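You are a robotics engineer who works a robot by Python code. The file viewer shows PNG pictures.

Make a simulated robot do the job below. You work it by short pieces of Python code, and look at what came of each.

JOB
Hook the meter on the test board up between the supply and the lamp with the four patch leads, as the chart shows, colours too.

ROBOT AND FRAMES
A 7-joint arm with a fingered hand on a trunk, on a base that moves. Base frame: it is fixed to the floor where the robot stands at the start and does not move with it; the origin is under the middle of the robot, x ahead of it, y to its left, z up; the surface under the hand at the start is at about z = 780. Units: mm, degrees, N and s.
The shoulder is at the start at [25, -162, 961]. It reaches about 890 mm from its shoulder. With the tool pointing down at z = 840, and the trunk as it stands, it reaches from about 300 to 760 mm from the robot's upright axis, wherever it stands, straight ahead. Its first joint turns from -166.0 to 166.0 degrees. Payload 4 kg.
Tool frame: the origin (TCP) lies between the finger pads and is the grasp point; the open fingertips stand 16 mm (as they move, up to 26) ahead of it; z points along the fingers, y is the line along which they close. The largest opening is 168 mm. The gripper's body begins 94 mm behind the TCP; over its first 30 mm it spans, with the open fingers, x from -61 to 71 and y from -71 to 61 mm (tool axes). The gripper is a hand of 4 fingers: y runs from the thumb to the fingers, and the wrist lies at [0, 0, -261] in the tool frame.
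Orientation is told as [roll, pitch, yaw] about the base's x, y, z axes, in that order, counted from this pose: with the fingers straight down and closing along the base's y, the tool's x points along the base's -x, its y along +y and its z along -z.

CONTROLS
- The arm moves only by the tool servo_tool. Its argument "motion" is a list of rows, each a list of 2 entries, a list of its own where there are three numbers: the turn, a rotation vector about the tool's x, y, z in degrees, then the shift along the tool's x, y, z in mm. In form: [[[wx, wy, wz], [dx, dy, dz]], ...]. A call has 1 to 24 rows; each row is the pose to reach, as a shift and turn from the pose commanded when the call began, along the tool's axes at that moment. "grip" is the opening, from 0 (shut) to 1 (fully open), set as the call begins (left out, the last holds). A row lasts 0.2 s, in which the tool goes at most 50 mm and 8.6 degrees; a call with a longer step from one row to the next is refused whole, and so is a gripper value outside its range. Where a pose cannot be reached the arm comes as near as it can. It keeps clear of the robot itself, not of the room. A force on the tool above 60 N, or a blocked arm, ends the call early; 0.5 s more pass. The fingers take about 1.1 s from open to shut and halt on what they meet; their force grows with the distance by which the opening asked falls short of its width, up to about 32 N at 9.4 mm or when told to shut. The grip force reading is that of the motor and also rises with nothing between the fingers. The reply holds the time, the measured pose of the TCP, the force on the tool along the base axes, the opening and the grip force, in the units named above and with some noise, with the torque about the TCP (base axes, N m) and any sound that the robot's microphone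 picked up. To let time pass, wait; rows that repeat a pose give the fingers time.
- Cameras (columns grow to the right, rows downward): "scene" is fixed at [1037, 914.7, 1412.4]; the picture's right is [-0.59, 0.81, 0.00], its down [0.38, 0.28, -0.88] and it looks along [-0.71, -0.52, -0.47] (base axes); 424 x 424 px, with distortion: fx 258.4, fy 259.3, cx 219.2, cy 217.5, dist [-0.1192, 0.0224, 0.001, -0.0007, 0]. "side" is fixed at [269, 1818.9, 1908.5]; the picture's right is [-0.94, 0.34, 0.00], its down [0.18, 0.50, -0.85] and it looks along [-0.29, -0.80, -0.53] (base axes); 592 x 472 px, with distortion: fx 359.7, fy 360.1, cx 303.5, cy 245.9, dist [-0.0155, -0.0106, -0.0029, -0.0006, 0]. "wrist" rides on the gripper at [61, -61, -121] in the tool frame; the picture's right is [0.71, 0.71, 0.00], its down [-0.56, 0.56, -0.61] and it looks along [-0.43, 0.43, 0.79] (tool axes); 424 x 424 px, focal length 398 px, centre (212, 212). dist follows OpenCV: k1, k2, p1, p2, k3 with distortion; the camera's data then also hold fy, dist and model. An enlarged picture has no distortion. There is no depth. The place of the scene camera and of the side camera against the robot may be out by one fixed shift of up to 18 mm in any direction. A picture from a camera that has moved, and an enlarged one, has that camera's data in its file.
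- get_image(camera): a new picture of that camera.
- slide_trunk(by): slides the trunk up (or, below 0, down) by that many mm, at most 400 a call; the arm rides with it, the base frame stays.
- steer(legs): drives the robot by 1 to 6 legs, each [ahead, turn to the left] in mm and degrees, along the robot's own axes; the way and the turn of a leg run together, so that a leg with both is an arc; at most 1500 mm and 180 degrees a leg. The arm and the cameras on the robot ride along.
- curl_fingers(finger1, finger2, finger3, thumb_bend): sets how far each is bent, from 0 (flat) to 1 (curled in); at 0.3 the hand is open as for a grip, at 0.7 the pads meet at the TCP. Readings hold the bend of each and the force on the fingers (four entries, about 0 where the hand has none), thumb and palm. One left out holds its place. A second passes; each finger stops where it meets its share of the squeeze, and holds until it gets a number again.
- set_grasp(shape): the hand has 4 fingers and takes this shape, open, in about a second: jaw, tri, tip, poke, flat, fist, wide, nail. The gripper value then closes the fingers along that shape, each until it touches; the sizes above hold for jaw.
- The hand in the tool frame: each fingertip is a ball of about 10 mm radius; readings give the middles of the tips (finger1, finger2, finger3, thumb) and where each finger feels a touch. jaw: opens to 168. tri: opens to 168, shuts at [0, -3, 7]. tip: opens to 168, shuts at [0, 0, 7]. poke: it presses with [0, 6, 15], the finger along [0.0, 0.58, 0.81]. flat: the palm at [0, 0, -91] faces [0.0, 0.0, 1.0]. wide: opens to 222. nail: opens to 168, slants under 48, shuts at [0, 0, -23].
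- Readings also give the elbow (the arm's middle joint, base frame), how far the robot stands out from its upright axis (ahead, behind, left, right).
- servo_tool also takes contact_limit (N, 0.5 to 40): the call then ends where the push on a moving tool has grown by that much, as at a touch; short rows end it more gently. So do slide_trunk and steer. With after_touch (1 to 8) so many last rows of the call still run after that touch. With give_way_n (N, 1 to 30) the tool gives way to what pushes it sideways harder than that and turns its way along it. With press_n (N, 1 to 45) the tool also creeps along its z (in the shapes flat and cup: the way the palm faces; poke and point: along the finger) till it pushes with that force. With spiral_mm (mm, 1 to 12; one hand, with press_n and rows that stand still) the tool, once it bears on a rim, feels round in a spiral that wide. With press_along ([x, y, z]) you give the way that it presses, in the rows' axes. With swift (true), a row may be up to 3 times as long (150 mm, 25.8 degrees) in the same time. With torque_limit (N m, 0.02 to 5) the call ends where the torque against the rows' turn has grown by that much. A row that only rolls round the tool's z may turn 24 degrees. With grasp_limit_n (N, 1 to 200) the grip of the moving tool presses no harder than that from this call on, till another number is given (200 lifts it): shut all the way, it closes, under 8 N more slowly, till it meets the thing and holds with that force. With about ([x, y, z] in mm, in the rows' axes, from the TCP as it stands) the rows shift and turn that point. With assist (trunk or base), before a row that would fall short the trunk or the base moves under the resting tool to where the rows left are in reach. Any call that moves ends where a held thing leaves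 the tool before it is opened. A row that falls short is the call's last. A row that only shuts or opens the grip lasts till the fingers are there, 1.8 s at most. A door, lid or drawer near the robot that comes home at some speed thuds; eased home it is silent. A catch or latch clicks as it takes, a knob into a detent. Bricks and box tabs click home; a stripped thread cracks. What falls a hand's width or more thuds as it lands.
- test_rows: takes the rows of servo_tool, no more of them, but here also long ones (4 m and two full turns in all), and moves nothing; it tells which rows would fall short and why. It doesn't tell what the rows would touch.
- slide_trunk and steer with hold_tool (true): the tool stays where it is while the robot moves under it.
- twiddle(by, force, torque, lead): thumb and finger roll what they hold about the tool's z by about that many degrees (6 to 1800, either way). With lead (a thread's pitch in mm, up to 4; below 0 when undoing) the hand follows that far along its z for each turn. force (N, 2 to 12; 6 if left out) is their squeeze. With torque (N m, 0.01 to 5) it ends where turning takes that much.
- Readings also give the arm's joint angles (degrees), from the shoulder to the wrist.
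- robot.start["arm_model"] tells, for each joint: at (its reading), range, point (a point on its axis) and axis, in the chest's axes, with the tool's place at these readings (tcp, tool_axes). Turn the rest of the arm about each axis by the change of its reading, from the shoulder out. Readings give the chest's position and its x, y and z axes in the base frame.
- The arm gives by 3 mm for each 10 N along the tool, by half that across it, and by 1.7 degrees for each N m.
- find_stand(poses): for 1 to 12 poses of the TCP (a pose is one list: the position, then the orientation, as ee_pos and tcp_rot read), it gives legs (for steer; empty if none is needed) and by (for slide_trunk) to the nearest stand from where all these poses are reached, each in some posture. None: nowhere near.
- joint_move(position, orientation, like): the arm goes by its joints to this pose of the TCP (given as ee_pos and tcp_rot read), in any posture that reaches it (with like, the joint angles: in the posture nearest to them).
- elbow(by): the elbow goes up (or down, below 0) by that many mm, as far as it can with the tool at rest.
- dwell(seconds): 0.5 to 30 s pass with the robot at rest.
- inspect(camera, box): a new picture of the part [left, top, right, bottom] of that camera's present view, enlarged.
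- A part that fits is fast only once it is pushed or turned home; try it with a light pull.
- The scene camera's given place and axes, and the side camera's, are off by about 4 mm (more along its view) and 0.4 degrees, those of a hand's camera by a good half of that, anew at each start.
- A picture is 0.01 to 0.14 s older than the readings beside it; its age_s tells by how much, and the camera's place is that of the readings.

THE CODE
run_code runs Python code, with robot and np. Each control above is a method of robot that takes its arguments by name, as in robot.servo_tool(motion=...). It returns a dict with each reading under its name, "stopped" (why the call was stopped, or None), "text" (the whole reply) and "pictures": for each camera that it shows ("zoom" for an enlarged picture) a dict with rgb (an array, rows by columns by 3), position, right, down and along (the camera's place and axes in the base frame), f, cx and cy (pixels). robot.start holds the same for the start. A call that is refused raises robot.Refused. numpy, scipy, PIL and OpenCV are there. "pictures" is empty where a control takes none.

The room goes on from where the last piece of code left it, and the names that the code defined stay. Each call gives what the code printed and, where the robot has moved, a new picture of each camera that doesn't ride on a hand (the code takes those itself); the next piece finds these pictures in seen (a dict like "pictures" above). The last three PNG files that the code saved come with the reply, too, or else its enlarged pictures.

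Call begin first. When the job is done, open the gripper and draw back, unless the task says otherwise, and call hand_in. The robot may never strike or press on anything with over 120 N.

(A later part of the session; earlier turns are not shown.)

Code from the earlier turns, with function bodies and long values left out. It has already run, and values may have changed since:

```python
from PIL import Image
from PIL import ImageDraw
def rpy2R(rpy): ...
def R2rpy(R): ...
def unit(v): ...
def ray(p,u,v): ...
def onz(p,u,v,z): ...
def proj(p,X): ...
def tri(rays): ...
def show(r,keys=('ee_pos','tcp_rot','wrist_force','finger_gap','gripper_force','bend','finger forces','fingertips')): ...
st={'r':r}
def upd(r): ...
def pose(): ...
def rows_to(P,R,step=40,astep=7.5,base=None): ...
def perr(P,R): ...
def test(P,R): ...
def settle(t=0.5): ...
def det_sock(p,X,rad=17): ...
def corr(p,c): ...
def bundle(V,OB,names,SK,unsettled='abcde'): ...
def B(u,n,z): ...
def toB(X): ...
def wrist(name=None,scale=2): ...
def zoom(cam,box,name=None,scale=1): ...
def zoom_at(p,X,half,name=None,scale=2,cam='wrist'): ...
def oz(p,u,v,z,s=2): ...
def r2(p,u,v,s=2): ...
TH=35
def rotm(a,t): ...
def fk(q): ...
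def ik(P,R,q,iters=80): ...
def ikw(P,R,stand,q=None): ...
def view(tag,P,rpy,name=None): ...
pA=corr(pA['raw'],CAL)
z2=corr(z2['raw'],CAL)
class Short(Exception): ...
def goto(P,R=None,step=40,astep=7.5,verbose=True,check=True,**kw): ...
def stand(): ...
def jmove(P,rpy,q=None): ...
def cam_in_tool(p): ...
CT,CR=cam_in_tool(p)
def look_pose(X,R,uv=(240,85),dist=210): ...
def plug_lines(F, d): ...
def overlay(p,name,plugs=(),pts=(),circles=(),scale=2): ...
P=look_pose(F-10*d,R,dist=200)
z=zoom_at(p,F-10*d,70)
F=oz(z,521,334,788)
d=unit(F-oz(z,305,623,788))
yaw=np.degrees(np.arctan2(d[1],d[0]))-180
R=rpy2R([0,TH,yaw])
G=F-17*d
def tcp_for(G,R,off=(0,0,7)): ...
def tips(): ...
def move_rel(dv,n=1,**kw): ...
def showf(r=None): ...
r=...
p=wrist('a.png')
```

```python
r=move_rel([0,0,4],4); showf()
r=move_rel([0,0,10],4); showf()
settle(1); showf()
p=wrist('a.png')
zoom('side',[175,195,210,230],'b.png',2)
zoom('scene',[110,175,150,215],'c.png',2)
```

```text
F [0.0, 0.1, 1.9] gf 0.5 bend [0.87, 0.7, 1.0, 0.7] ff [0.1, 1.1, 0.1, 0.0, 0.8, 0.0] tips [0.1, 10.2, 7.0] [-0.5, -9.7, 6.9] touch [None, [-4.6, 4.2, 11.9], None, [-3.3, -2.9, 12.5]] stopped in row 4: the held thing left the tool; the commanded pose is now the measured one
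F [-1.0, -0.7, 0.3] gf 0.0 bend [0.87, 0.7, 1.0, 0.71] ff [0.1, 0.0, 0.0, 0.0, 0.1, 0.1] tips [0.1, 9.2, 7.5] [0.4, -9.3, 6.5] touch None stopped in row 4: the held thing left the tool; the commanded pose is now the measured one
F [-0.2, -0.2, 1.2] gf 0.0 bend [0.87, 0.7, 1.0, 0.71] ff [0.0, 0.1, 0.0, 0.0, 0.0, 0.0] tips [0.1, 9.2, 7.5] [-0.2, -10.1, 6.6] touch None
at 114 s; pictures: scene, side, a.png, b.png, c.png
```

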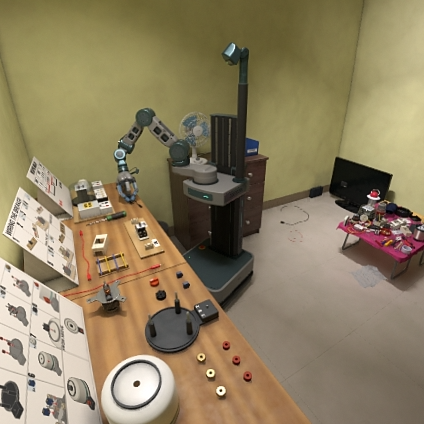

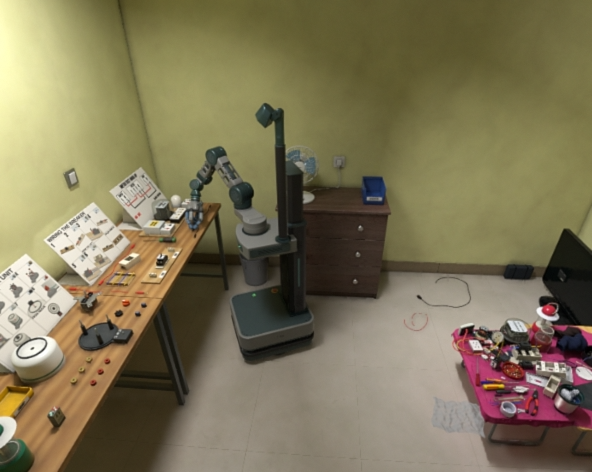

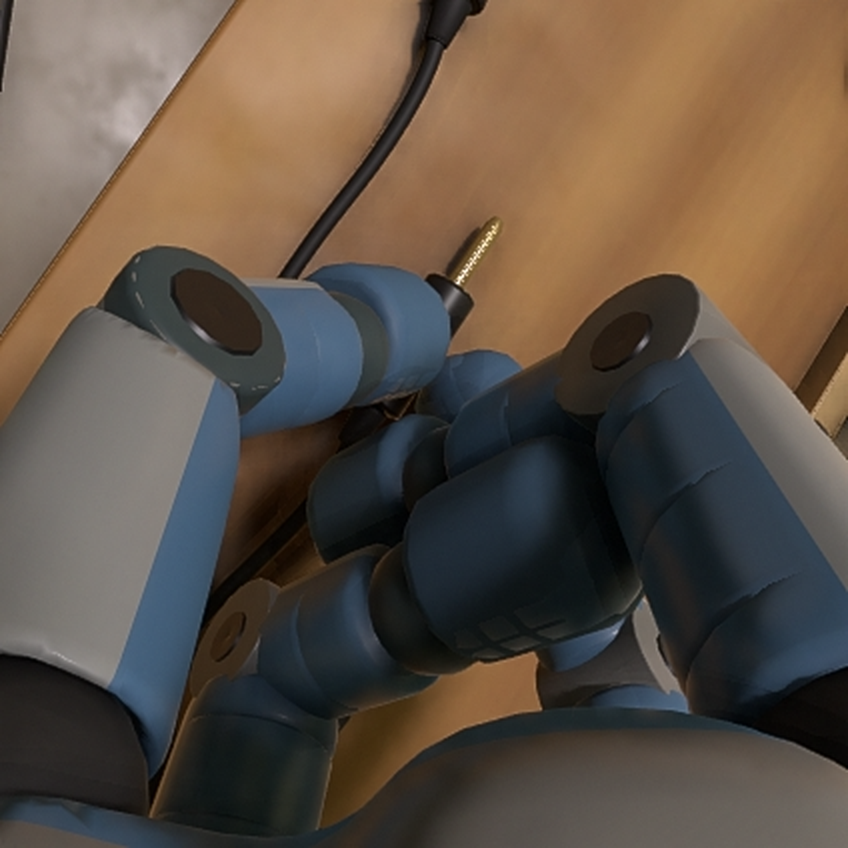

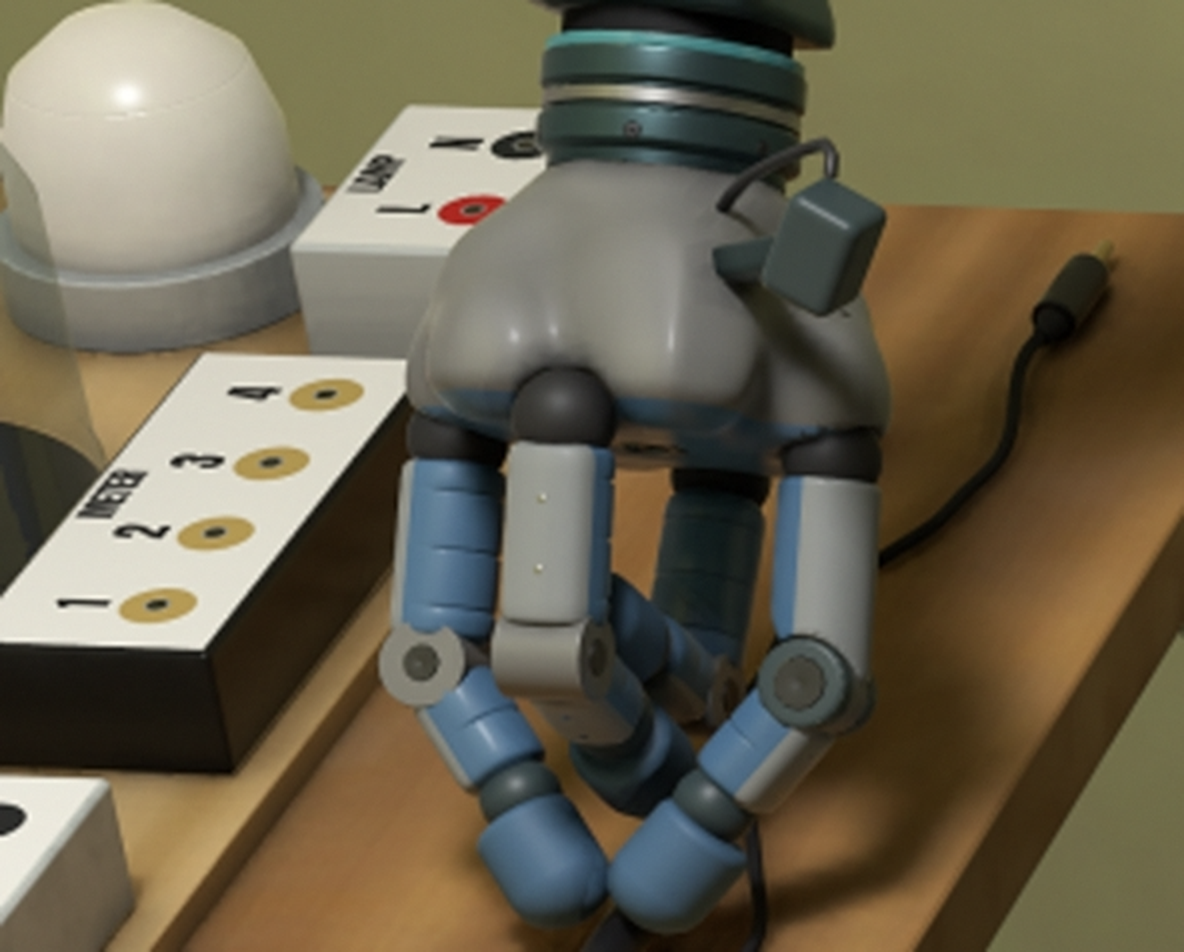

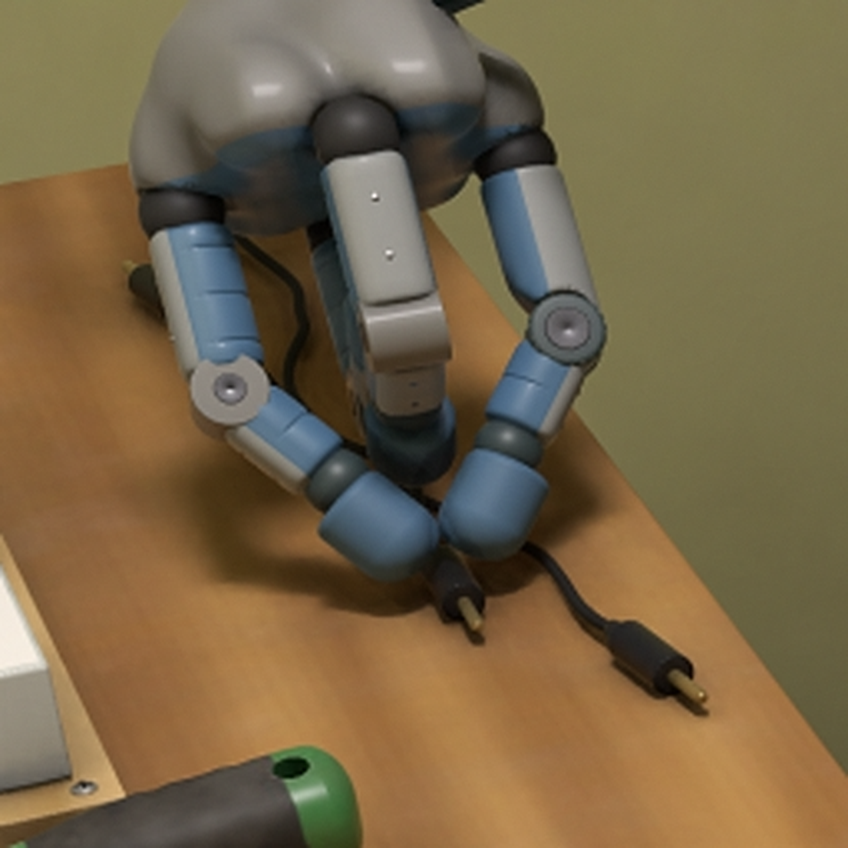

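```python
def showf(r=None):
    r=r or st['r']; t=tips(); print('F',r['wrist_force'],'gf',r['gripper_force'],'bend',r['bend'][1],r['bend'][3],'ff',r['finger forces'],'tips',r['fingertips'][1],r['fingertips'][3],'z %.1f %.1f'%(t[1,2],t[3,2]),'touch',[x for x in (r.get('touch') or []) if x],(r['stopped'] or '')[:50])
def fingers(b2,bt=None,**kw):
    r=upd(robot.curl_fingers(finger2=b2,thumb_bend=b2 if bt is None else bt,**kw)); showf(); return r
fingers(0.65); settle()
p=wrist(); z=zoom_at(p,F-10*d,70); overlay(z,'a.png',[(F,d)])
r=move_rel([0,0,-16],16,contact_limit=2); showf()
for i in range(4):
    r=move_rel([0,0,-1],1); showf()
p=wrist(); z=zoom_at(p,F-10*d,70); overlay(z,'b.png',[(F,d)])
zoom('scene',[112,182,142,212],'c.png',2)
```

```text
F [0.4, 0.5, -0.9] gf 0.1 bend 0.66 0.65 ff [0.1, 0.0, 0.0, 0.0, 0.1, 0.0] tips [-0.4, 18.9, 7.6] [-0.8, -20.7, 7.6] z 800.0 800.0 touch [] 
F [-0.5, 0.5, 0.7] gf 0.2 bend 0.65 0.65 ff [0.0, 0.8, 0.0, 0.0, 0.1, 0.1] tips [0.2, 20.8, 7.5] [-0.8, -20.7, 7.6] z 792.5 792.0 touch [[-5.9, 21.5, 18.0]] stopped in row 11: the force on the tool changed b
F [-0.9, -0.3, 3.9] gf 1.5 bend 0.65 0.65 ff [0.0, 1.2, 0.1, 0.0, 2.2, 0.0] tips [0.3, 20.2, 6.0] [-0.8, -20.7, 7.6] z 793.5 791.8 touch [[-6.5, 20.9, 18.1], [-5.6, -19.8, 18.5]] 
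F [-0.2, -1.2, 6.3] gf 3.2 bend 0.65 0.65 ff [0.0, 3.9, 0.0, 0.0, 2.6, 0.0] tips [0.3, 20.2, 6.0] [-0.8, -20.7, 7.6] z 793.3 791.6 touch [[-6.3, 19.8, 16.7], [-6.1, -20.6, 17.6]] 
F [-0.8, 0.3, 8.0] gf 4.1 bend 0.65 0.65 ff [0.0, 4.5, 0.0, 0.1, 4.2, 0.0] tips [0.2, 18.5, 6.5] [0.4, -19.6, 7.0] z 792.2 791.9 touch [[-5.8, 20.1, 17.6], [-5.7, -21.1, 18.6]] 
F [1.5, -0.4, 9.0] gf 4.5 bend 0.65 0.65 ff [0.0, 4.1, 0.0, 0.0, 5.4, 0.0] tips [0.1, 20.1, 7.1] [-0.5, -19.9, 6.7] z 791.8 792.0 touch [[-6.0, 19.6, 17.9], [-6.8, -20.8, 17.6]]
at 121 s; pictures: scene, side, a.png, b.png, c.png
```

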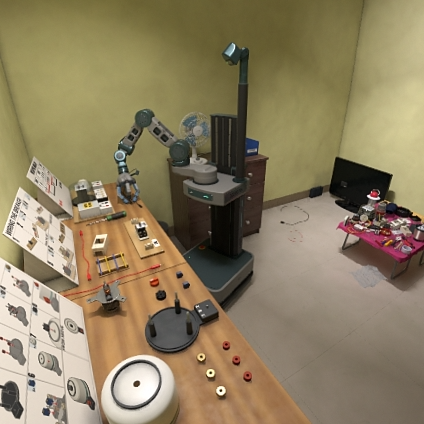

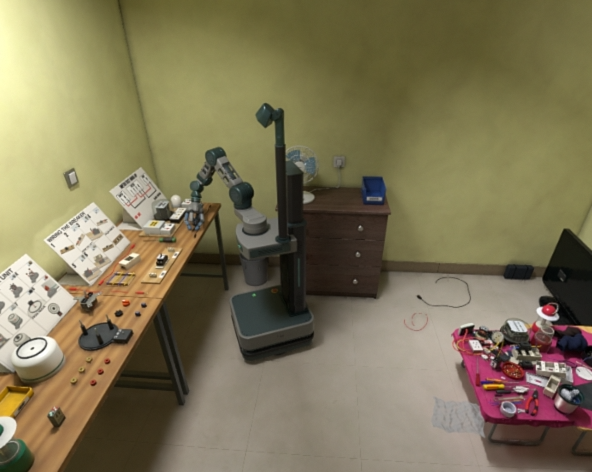

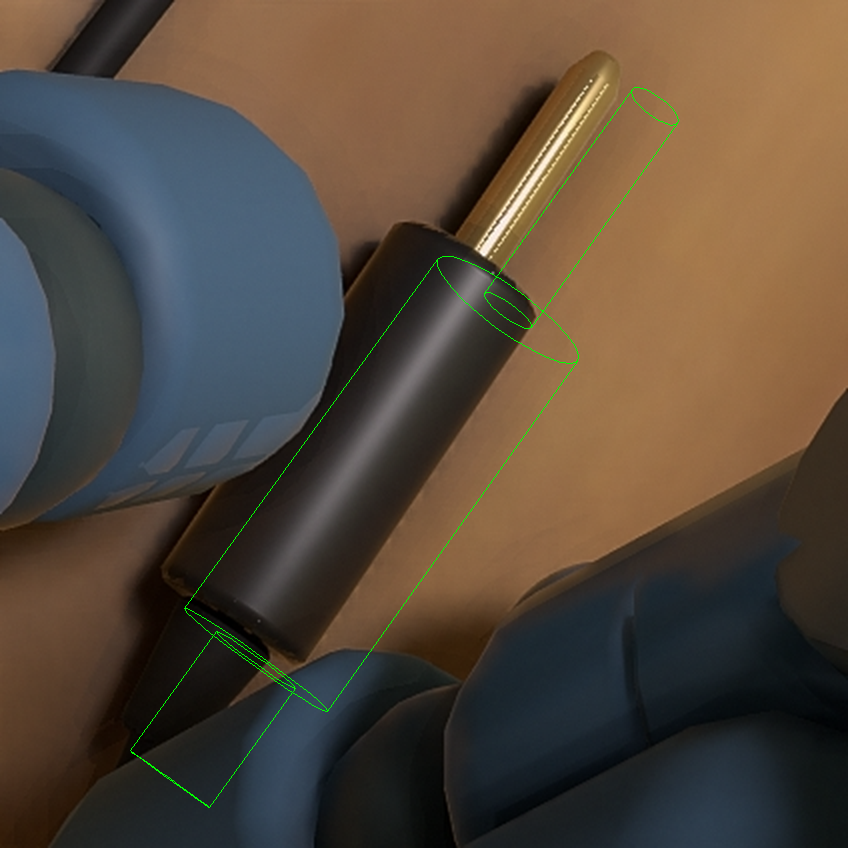

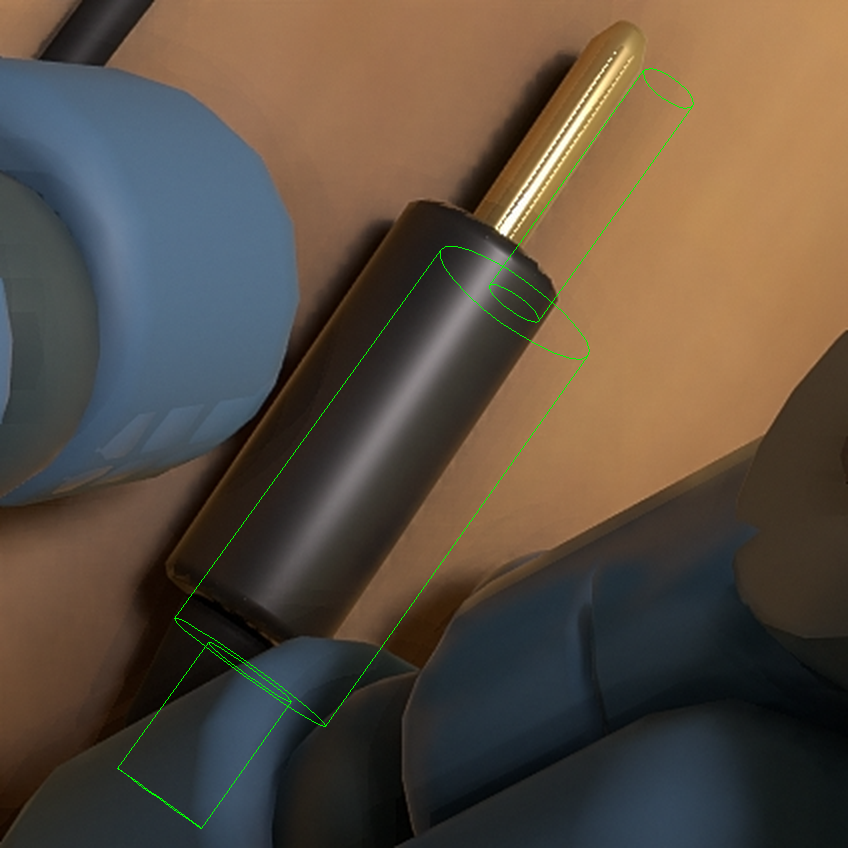

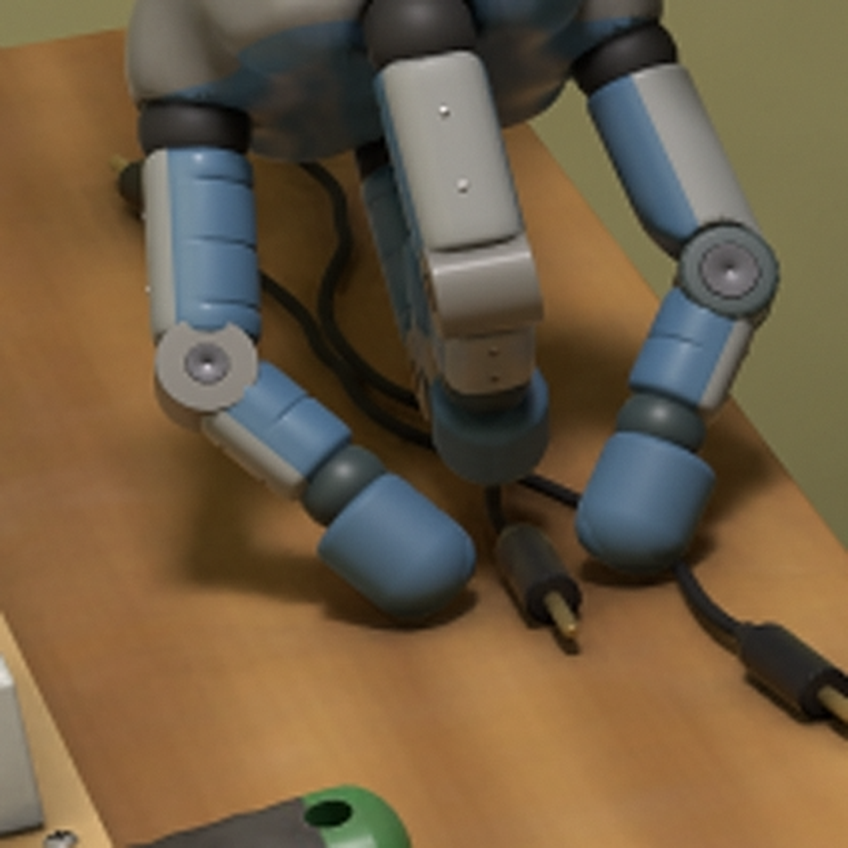

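```python
for b in (0.67,0.68,0.69,0.70,0.71):
    fingers(b)
p=wrist(); z=zoom_at(p,F-10*d,70); overlay(z,'b.png',[(F,d)])
zoom('scene',[112,182,142,212],'c.png',2)
```

```text
F [0.1, 0.5, 5.6] gf 3.1 bend 0.68 0.65 ff [0.0, 3.0, 0.0, 0.0, 2.9, 0.0] tips [-0.5, 15.1, 5.4] [-0.6, -17.7, 5.4] z 791.5 791.6 touch [[-6.4, 15.5, 16.6], [-5.8, -17.9, 15.7]] 
F [-1.9, -0.4, 9.2] gf 4.6 bend 0.69 0.66 ff [0.1, 3.9, 0.1, 0.0, 6.2, 0.0] tips [-0.4, 11.8, 6.0] [0.1, -16.5, 6.2] z 793.1 793.4 touch [[-5.6, 10.9, 16.2], [-5.3, -15.5, 16.9]] 
F [-2.0, -0.4, 10.2] gf 8.2 bend 0.69 0.68 ff [0.1, 6.4, 0.0, 0.0, 9.0, 0.1] tips [-0.4, 11.8, 6.0] [0.4, -12.6, 5.3] z 793.5 794.6 touch [[-3.9, 9.9, 13.6], [-3.0, -9.6, 13.3]] 
F [-1.3, -0.5, 12.6] gf 11.9 bend 0.69 0.69 ff [0.0, 12.4, 0.0, 0.0, 11.1, 0.1] tips [0.3, 10.7, 7.4] [0.4, -12.2, 7.2] z 791.6 791.8 touch [[-4.1, 8.1, 13.9], [-2.4, -6.0, 10.9]] 
F [-4.1, 0.6, 10.9] gf 14.3 bend 0.68 0.7 ff [0.0, 15.3, 0.0, 0.0, 13.1, 0.1] tips [-0.1, 12.7, 6.8] [-0.4, -9.0, 5.7] z 792.4 793.3 touch [[-4.5, 10.2, 13.1], [-2.2, -2.6, 8.8]]
at 127 s; pictures: scene, side, b.png, c.png
```

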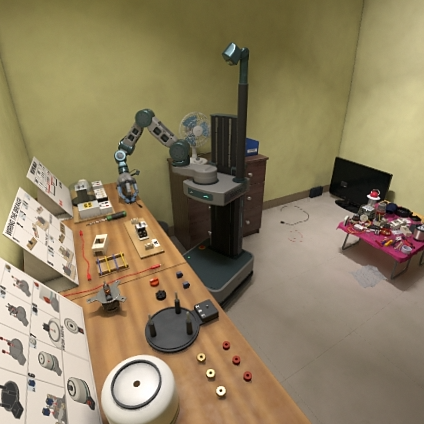

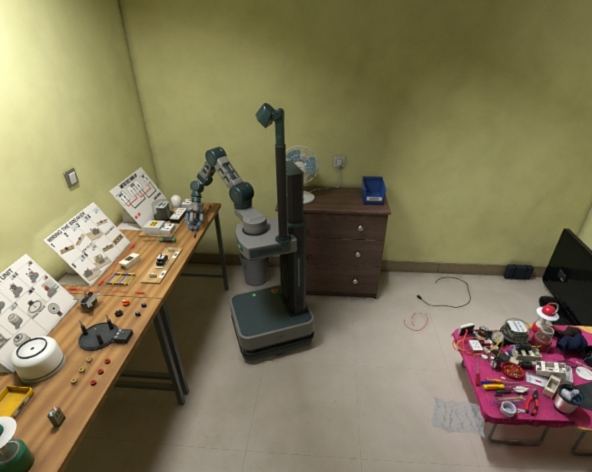

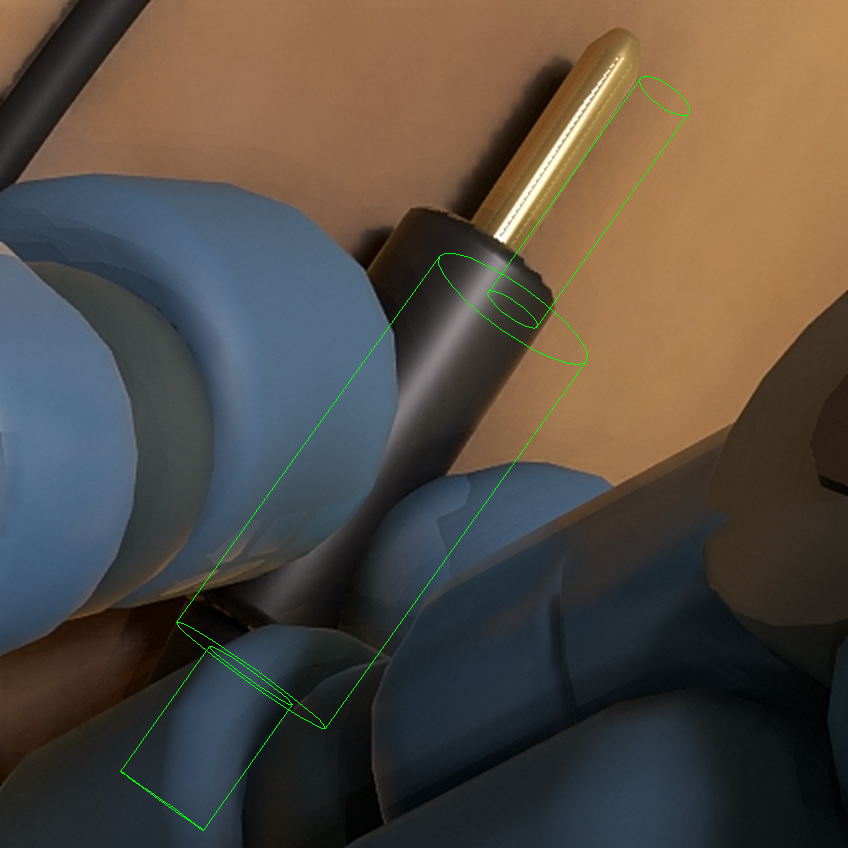

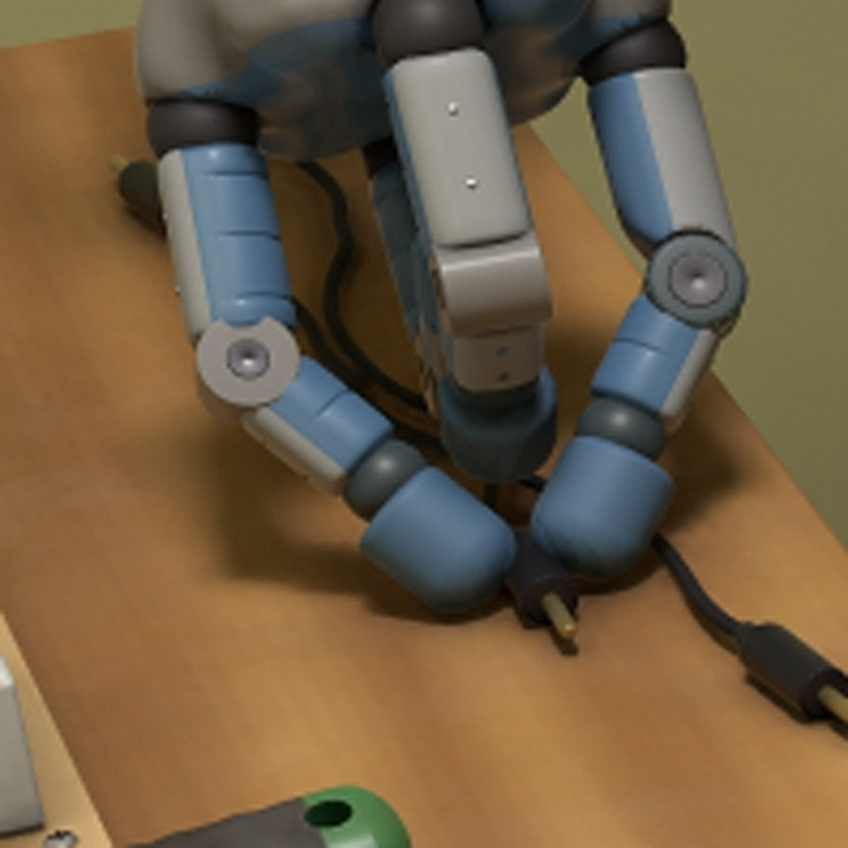

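```python
for i in range(3):
    r=move_rel([0,0,3],2); showf()
r=move_rel([0,0,6],3); showf()
settle(2); showf()
p=wrist(); z=zoom_at(p,F-10*d,70); overlay(z,'b.png',[(F,d)])
zoom('scene',[112,182,142,212],'c.png',2)
```

```text
F [-0.7, 0.3, 4.5] gf 5.6 bend 0.68 0.7 ff [0.0, 4.5, 0.0, 0.0, 7.2, 0.0] tips [-0.3, 14.2, 8.0] [0.0, -9.1, 7.2] z 791.3 792.3 touch [[-2.1, 7.3, 9.7], [-0.7, -2.8, 9.2]] 
F [0.4, 0.4, 3.4] gf 3.8 bend 0.7 0.72 ff [0.0, 3.7, 0.0, 0.1, 3.7, 0.0] tips [-0.1, 9.9, 6.3] [0.5, -7.0, 4.9] z 794.8 796.4 touch [[-2.4, 5.1, 10.0], [-2.8, -0.5, 8.9]] 
F [-0.1, -0.2, 2.4] gf 3.3 bend 0.72 0.72 ff [0.1, 3.8, 0.1, 0.0, 3.6, 0.1] tips [0.5, 5.9, 4.1] [0.5, -7.0, 4.9] z 800.0 799.4 touch [[-3.7, 3.6, 10.8], [-2.3, -1.8, 9.9]] 
F [0.2, 0.5, -0.1] gf 0.0 bend 0.72 0.71 ff [0.1, 0.0, 0.0, 0.0, 0.0, 0.0] tips [0.5, 5.0, 3.3] [-0.2, -8.1, 6.0] z 806.4 803.9 touch [] 
F [0.2, 0.1, -0.8] gf 0.1 bend 0.72 0.71 ff [0.1, 0.0, 0.0, 0.0, 0.1, 0.0] tips [0.5, 5.0, 3.3] [-0.2, -8.1, 6.0] z 806.3 803.7 touch []
at 133 s; pictures: scene, side, b.png, c.png
```

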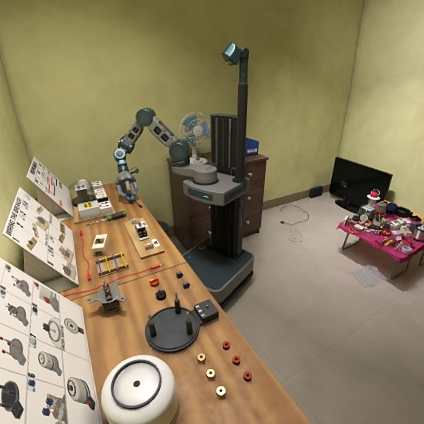

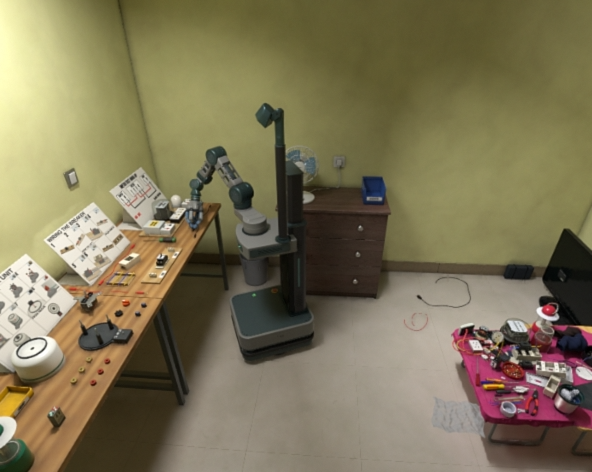

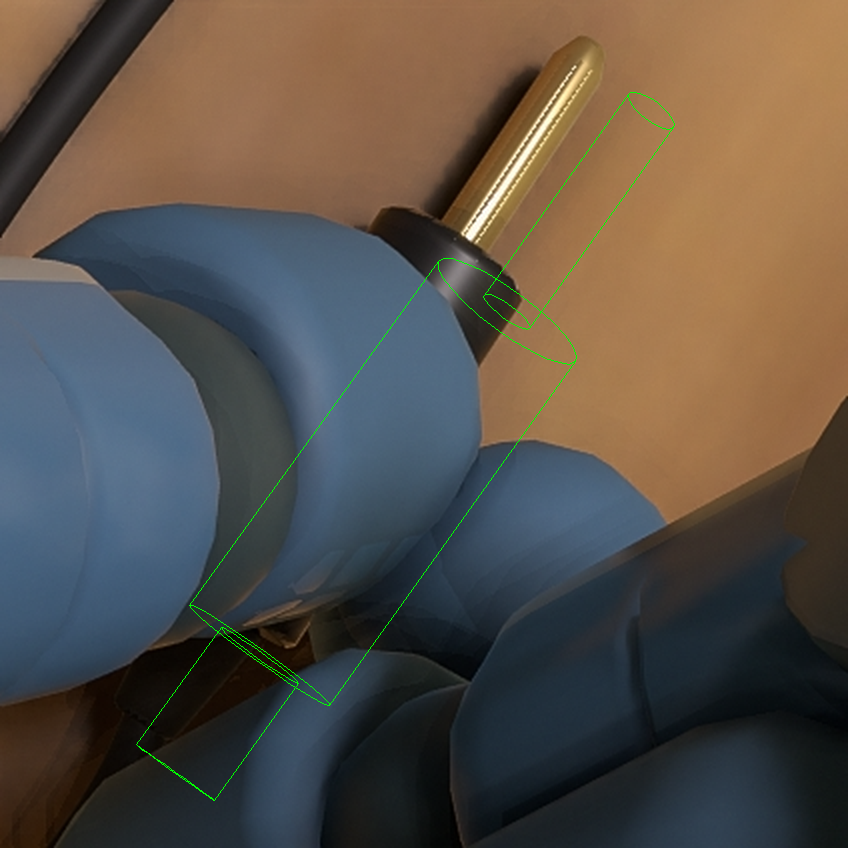

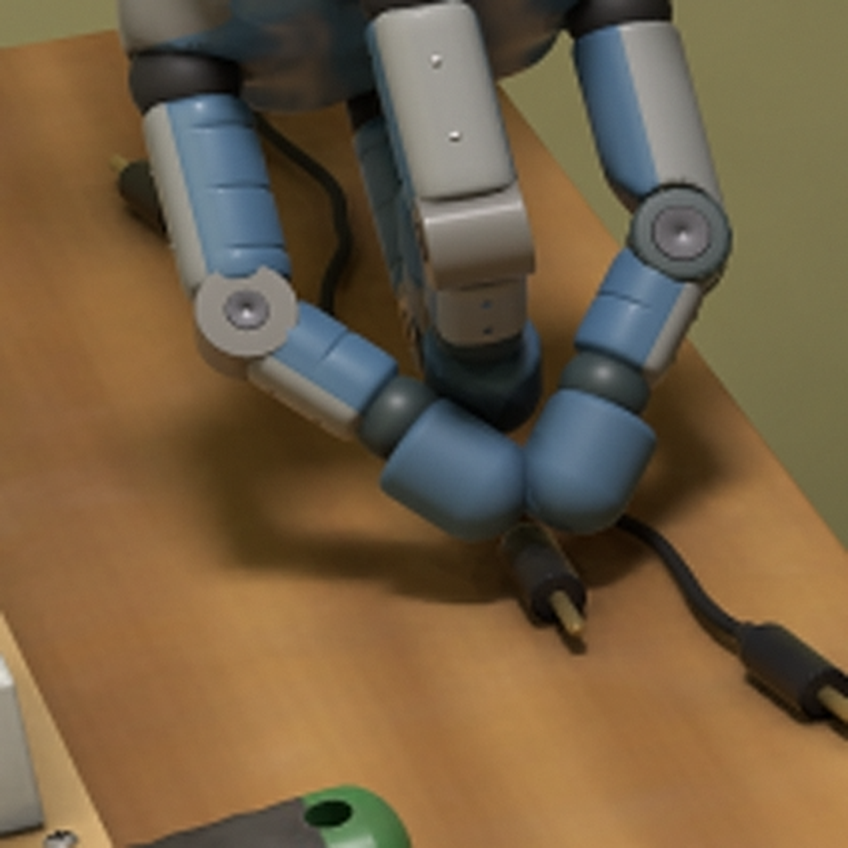

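```python
fingers(0.64)
r=move_rel([0,0,10],1)
Fz=786
p=wrist(); z=zoom_at(p,F-10*d,70,'a.png')
R=rpy2R([0,0,yaw])
goto(tcp_for(G+[0,0,30],R),R); settle()
p=wrist(); z=zoom_at(p,F-10*d,90); overlay(z,'b.png',[(F+[0,0,-2],d)])
```

```text
F [0.3, 0.2, -0.3] gf 0.0 bend 0.65 0.64 ff [0.1, 0.1, 0.0, 0.0, 0.1, 0.1] tips [-0.1, 20.5, 6.1] [-0.2, -21.9, 7.6] z 803.5 802.5 touch [] 
goto [ 251.8 -285.5  825. ] err [ 0.7 -1.2  1.2] 0.1 F [0.4, 0.6, -0.5] q [64.8, -38.4, 13.5, 128.0, 0.0, 38.5, 0.1]
at 136 s; pictures: scene, side, a.png, b.png
```

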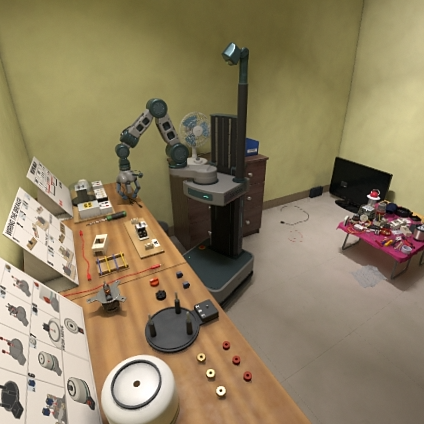

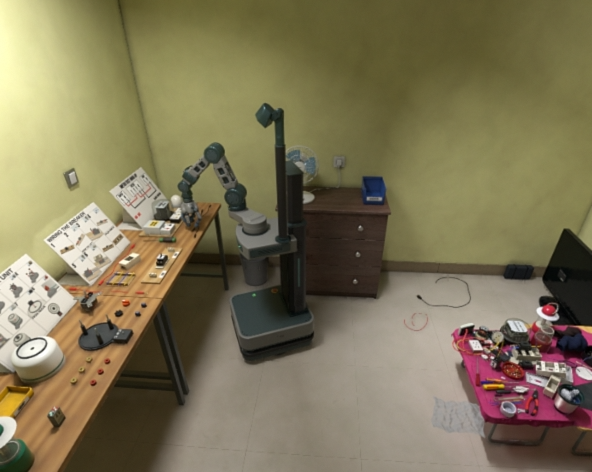

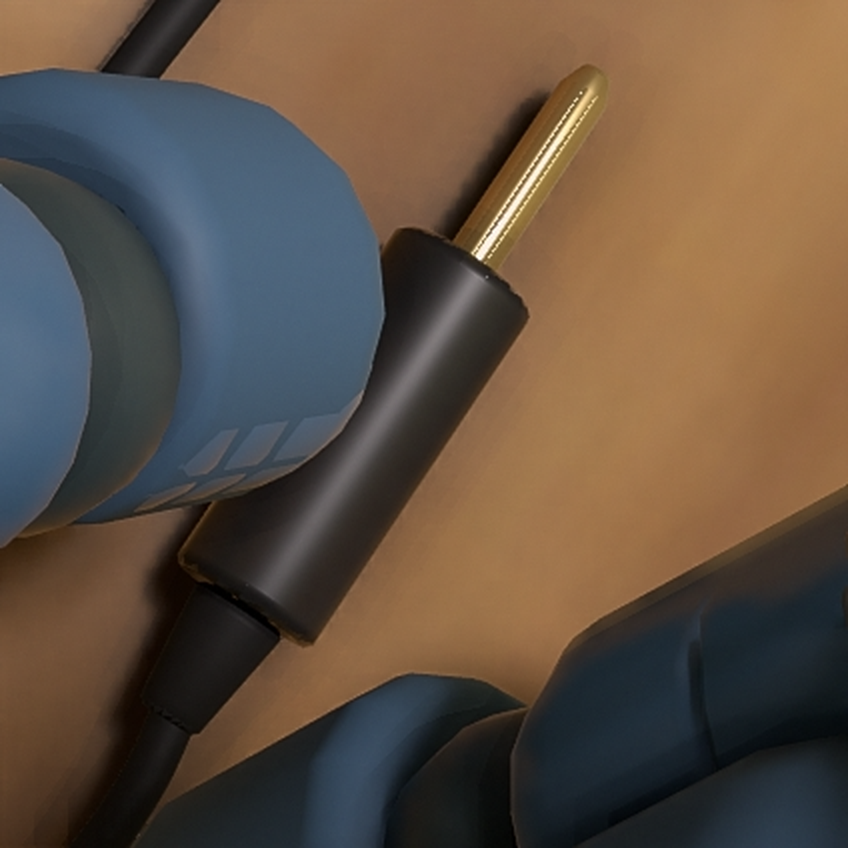

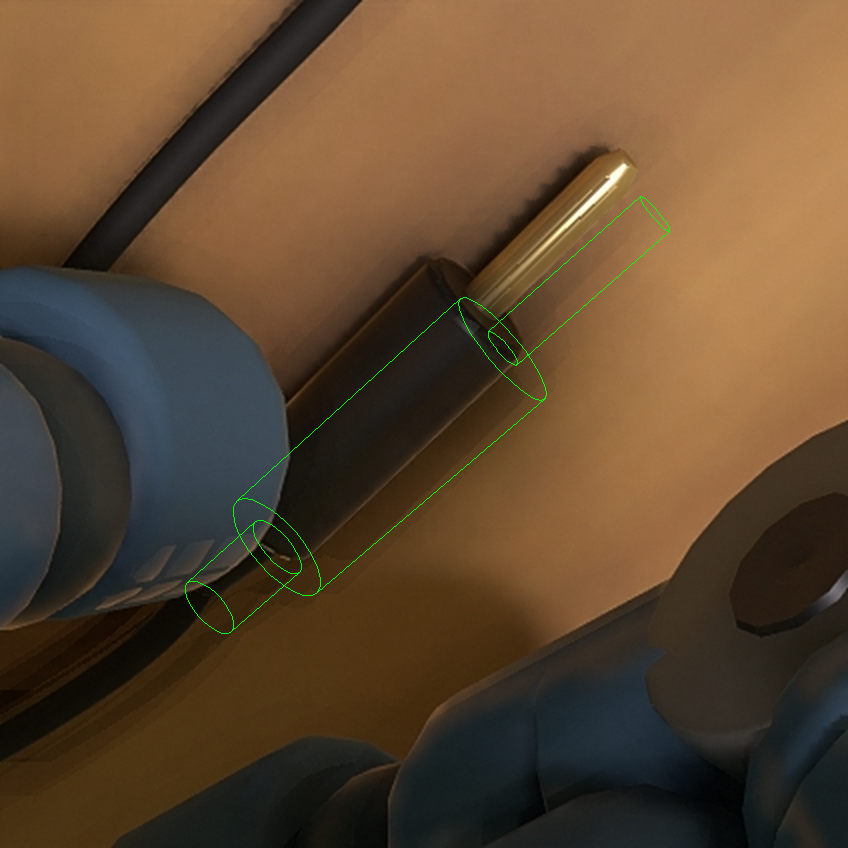

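```python
def plug_from(p,tip,front,z=786):
    T=oz(p,*tip,z); Fp=oz(p,*front,z); d=unit(T-Fp); print('front',Fp,'len',round(np.linalg.norm(T-Fp),1),'dir',round(np.degrees(np.arctan2(d[1],d[0])),1)); return Fp,d
F,d=plug_from(z,(628,156),(474,306))
yaw=np.degrees(np.arctan2(d[1],d[0]))-180
R=rpy2R([0,0,yaw]); G=F-16*d
goto(tcp_for(G+[0,0,16],R),R)
r=move_rel([0,0,-16],16,contact_limit=2,grasp_limit_n=4); showf()
r=move_rel([0,0,-1.5],1); showf()
fingers(0.67); fingers(0.69); fingers(0.70)
for i in range(3):
    r=move_rel([0,0,3],2); showf()
r=move_rel([0,0,6],3); showf()
settle(2); showf()
p=wrist(); z=zoom_at(p,F-10*d,70); overlay(z,'b.png',[(F,d)])
zoom('scene',[112,182,142,212],'c.png',2)
```

```text
front [ 255.3 -267.2  786. ] len 18.7 dir 65.8
goto [ 248.8 -281.8  809. ] err [-1.2  0.2 -1.7] 0.2 F [-1.0, -0.3, -0.7] q [64.8, -38.9, 15.6, 129.0, 0.1, 35.5, -1.8] 
F [0.0, -0.7, 0.9] gf 0.7 bend 0.64 0.63 ff [0.0, 0.4, 0.0, 0.0, 0.1, 0.1] tips [-0.1, 22.3, 7.2] [-0.2, -23.0, 6.2] z 791.3 792.3 touch [[0.7, 22.8, 18.3]] stopped in row 15: the force on the tool changed b
F [-0.2, 0.3, 3.1] gf 1.3 bend 0.64 0.64 ff [0.0, 0.6, 0.0, 0.1, 2.0, 0.0] tips [-0.1, 22.3, 7.2] [-0.1, -21.9, 7.3] z 791.3 791.2 touch [[0.9, 22.5, 17.8], [1.6, -22.9, 18.6]] 
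F [-0.5, 0.2, 2.5] gf 1.6 bend 0.65 0.67 ff [0.0, 0.3, 0.1, 0.0, 2.5, 0.0] tips [0.4, 20.6, 7.0] [0.6, -17.0, 6.6] z 790.8 791.4 touch [[0.6, -17.6, 18.0]] 
F [-1.8, 1.5, 1.9] gf 2.5 bend 0.66 0.69 ff [0.0, 0.9, 0.0, 0.0, 3.0, 0.0] tips [0.1, 17.2, 6.9] [0.2, -11.1, 6.9] z 791.0 791.1 touch [[1.0, 14.3, 14.9], [0.9, -10.1, 15.6]] 
F [-0.3, 0.1, 4.7] gf 2.5 bend 0.67 0.7 ff [0.0, 0.6, 0.0, 0.1, 4.5, 0.0] tips [0.2, 15.7, 7.4] [0.2, -11.1, 6.9] z 791.8 792.3 touch [[-0.2, 9.1, 11.6], [1.3, -9.7, 17.6]] 
F [-1.0, -0.1, -0.1] gf 0.7 bend 0.67 0.7 ff [0.0, 0.3, 0.0, 0.0, 0.1, 0.0] tips [0.2, 15.7, 7.4] [0.5, -13.5, 8.3] z 792.1 791.2 touch [] 
F [0.3, 0.4, 0.5] gf 0.0 bend 0.68 0.7 ff [0.0, 0.0, 0.0, 0.1, 0.0, 0.1] tips [-0.8, 14.5, 6.7] [0.5, -13.5, 8.3] z 794.7 793.1 touch [] 
F [-0.7, 0.5, -0.2] gf 0.0 bend 0.69 0.7 ff [0.0, 0.0, 0.0, 0.0, 0.1, 0.1] tips [-0.1, 11.2, 7.4] [0.5, -13.5, 8.3] z 797.5 796.6 touch [] 
F [-1.0, -0.3, 0.3] gf 0.2 bend 0.7 0.7 ff [0.1, 0.1, 0.1, 0.0, 0.0, 0.0] tips [0.2, 10.1, 5.6] [0.5, -13.5, 8.3] z 805.8 803.1 touch [] 
F [-0.3, -0.1, -1.0] gf 0.0 bend 0.7 0.7 ff [0.1, 0.2, 0.1, 0.0, 0.0, 0.0] tips [0.2, 10.1, 5.6] [0.5, -13.5, 8.3] z 805.6 802.9 touch []
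at 150 s; pictures: scene, side, b.png, c.png
```

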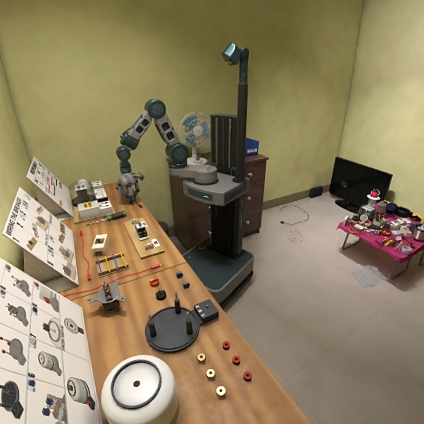

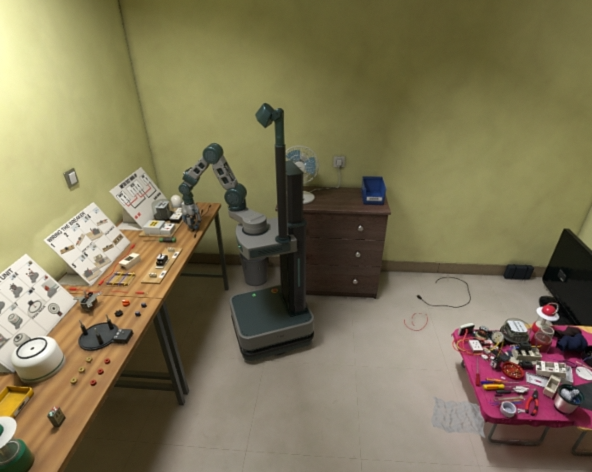

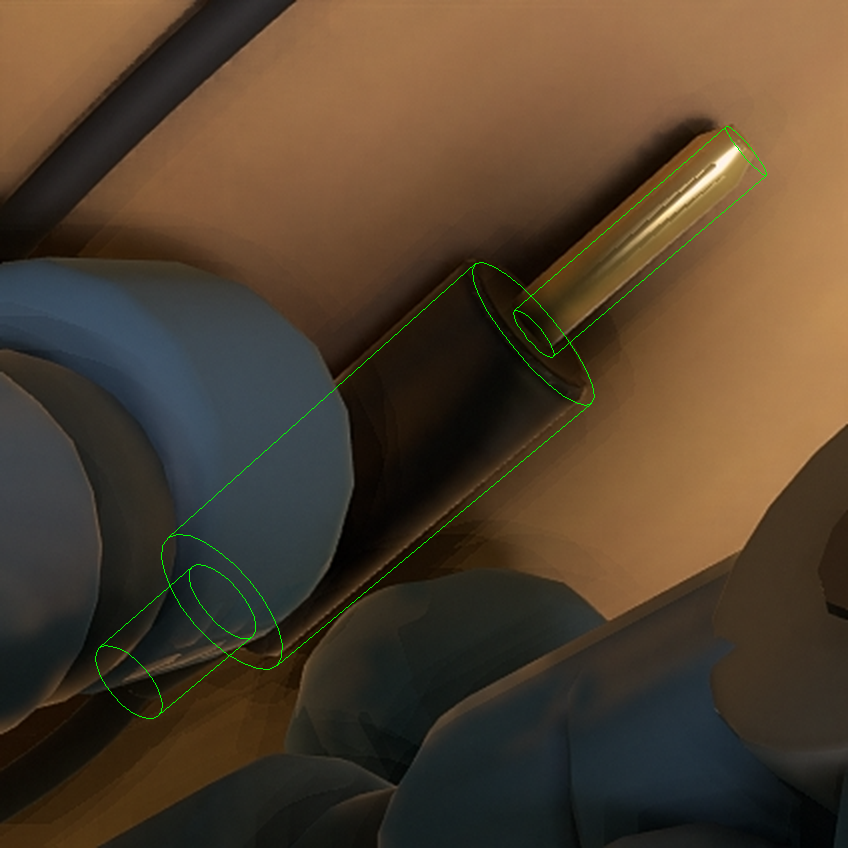

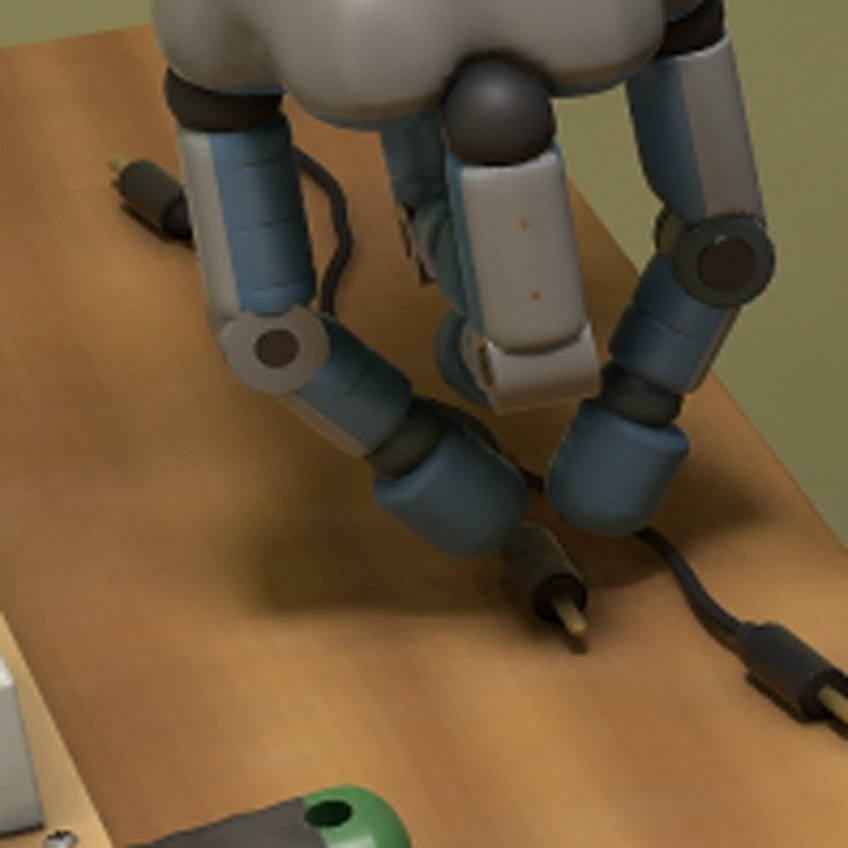

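```python
r=upd(robot.servo_tool(motion=[[[0,0,0],[0,0,0]]],grasp_limit_n=12))
fingers(0.65)
r=move_rel([0,0,-18],18,contact_limit=2); showf()
r=move_rel([0,0,-1.5],1); showf()
fingers(0.68); fingers(0.69); fingers(0.70)
for i in range(4):
    r=move_rel([0,0,2],2); showf()
r=move_rel([0,0,6],3); showf()
settle(2); showf()
p=wrist(); z=zoom_at(p,F-10*d,70); overlay(z,'b.png',[(F,d)])
zoom('scene',[112,182,142,212],'c.png',2)
```

```text
F [0.4, -0.4, -0.1] gf 0.0 bend 0.66 0.65 ff [0.1, 0.0, 0.0, 0.1, 0.1, 0.0] tips [0.5, 18.3, 5.4] [0.4, -20.1, 6.7] z 805.8 804.5 touch [] 
F [0.5, 0.3, 2.1] gf 0.1 bend 0.65 0.65 ff [0.0, 0.0, 0.1, 0.0, 1.5, 0.0] tips [0.6, 19.3, 6.7] [0.7, -20.2, 6.9] z 790.9 790.7 touch [[0.4, -19.6, 18.3]] stopped in row 15: the force on the tool changed b
F [0.9, -0.3, 3.4] gf 1.3 bend 0.66 0.64 ff [0.0, 1.4, 0.0, 0.1, 2.0, 0.0] tips [0.6, 19.3, 6.7] [0.4, -20.0, 5.9] z 790.8 791.6 touch [[-0.5, 18.9, 16.9], [0.1, -20.8, 16.5]] 
F [1.3, -0.1, 4.5] gf 3.0 bend 0.68 0.68 ff [0.1, 4.6, 0.0, 0.1, 1.8, 0.0] tips [0.0, 13.2, 7.2] [0.3, -14.2, 7.0] z 790.9 791.1 touch [[0.6, 10.8, 14.7], [0.7, -8.3, 11.0]] 
F [-1.0, 0.2, 4.3] gf 6.5 bend 0.68 0.69 ff [0.0, 6.9, 0.0, 0.0, 6.2, 0.0] tips [0.0, 13.2, 7.2] [0.2, -11.6, 6.9] z 790.8 791.1 touch [[-0.1, 8.4, 12.7], [0.3, -5.8, 9.4]] 
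F [1.2, -0.5, 8.4] gf 7.5 bend 0.68 0.69 ff [0.1, 9.9, 0.0, 0.1, 4.1, 0.0] tips [0.3, 12.8, 7.7] [0.2, -11.6, 6.9] z 791.1 791.9 touch [[-0.3, 9.0, 16.6], [0.4, -3.7, 9.5]] 
F [-0.4, -0.7, 3.2] gf 4.8 bend 0.67 0.7 ff [0.0, 6.1, 0.2, 0.0, 5.1, 0.1] tips [-0.1, 14.0, 7.6] [0.1, -9.8, 6.2] z 793.2 794.6 touch [[-0.1, 9.1, 13.9], [-0.4, -3.9, 9.6]] 
F [0.9, -0.6, 0.4] gf 3.4 bend 0.67 0.71 ff [0.1, 4.0, 0.1, 0.0, 3.8, 0.1] tips [0.1, 14.6, 8.8] [0.6, -8.9, 6.3] z 791.1 793.6 touch [[-0.1, 8.4, 11.6], [0.4, -2.2, 8.8]] 
F [0.3, 0.9, -1.0] gf 3.4 bend 0.67 0.72 ff [0.0, 3.9, 0.0, 0.1, 3.6, 0.0] tips [0.1, 14.6, 8.8] [0.1, -6.5, 6.4] z 793.8 796.2 touch [[0.1, 7.7, 10.8], [0.5, -2.1, 9.5]] 
F [-0.5, -0.3, -0.3] gf 3.9 bend 0.67 0.72 ff [0.0, 4.0, 0.0, 0.0, 3.7, 0.0] tips [0.1, 14.6, 8.8] [0.1, -6.5, 6.4] z 794.6 797.0 touch [[0.6, 7.7, 11.5], [0.0, -1.9, 8.8]] 
F [-0.6, -0.1, 0.7] gf 3.9 bend 0.67 0.72 ff [0.0, 3.9, 0.0, 0.0, 3.7, 0.1] tips [0.1, 14.6, 8.8] [0.1, -6.5, 6.4] z 800.9 803.3 touch [[0.2, 8.0, 11.9], [-0.2, -2.1, 9.3]] 
F [0.7, -0.5, -0.1] gf 4.1 bend 0.67 0.72 ff [0.0, 3.9, 0.1, 0.0, 3.8, 0.0] tips [0.1, 14.6, 8.8] [0.1, -6.5, 6.4] z 800.6 803.0 touch [[-0.2, 7.5, 11.8], [0.0, -2.1, 8.0]]
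at 165 s; pictures: scene, side, b.png, c.png
```

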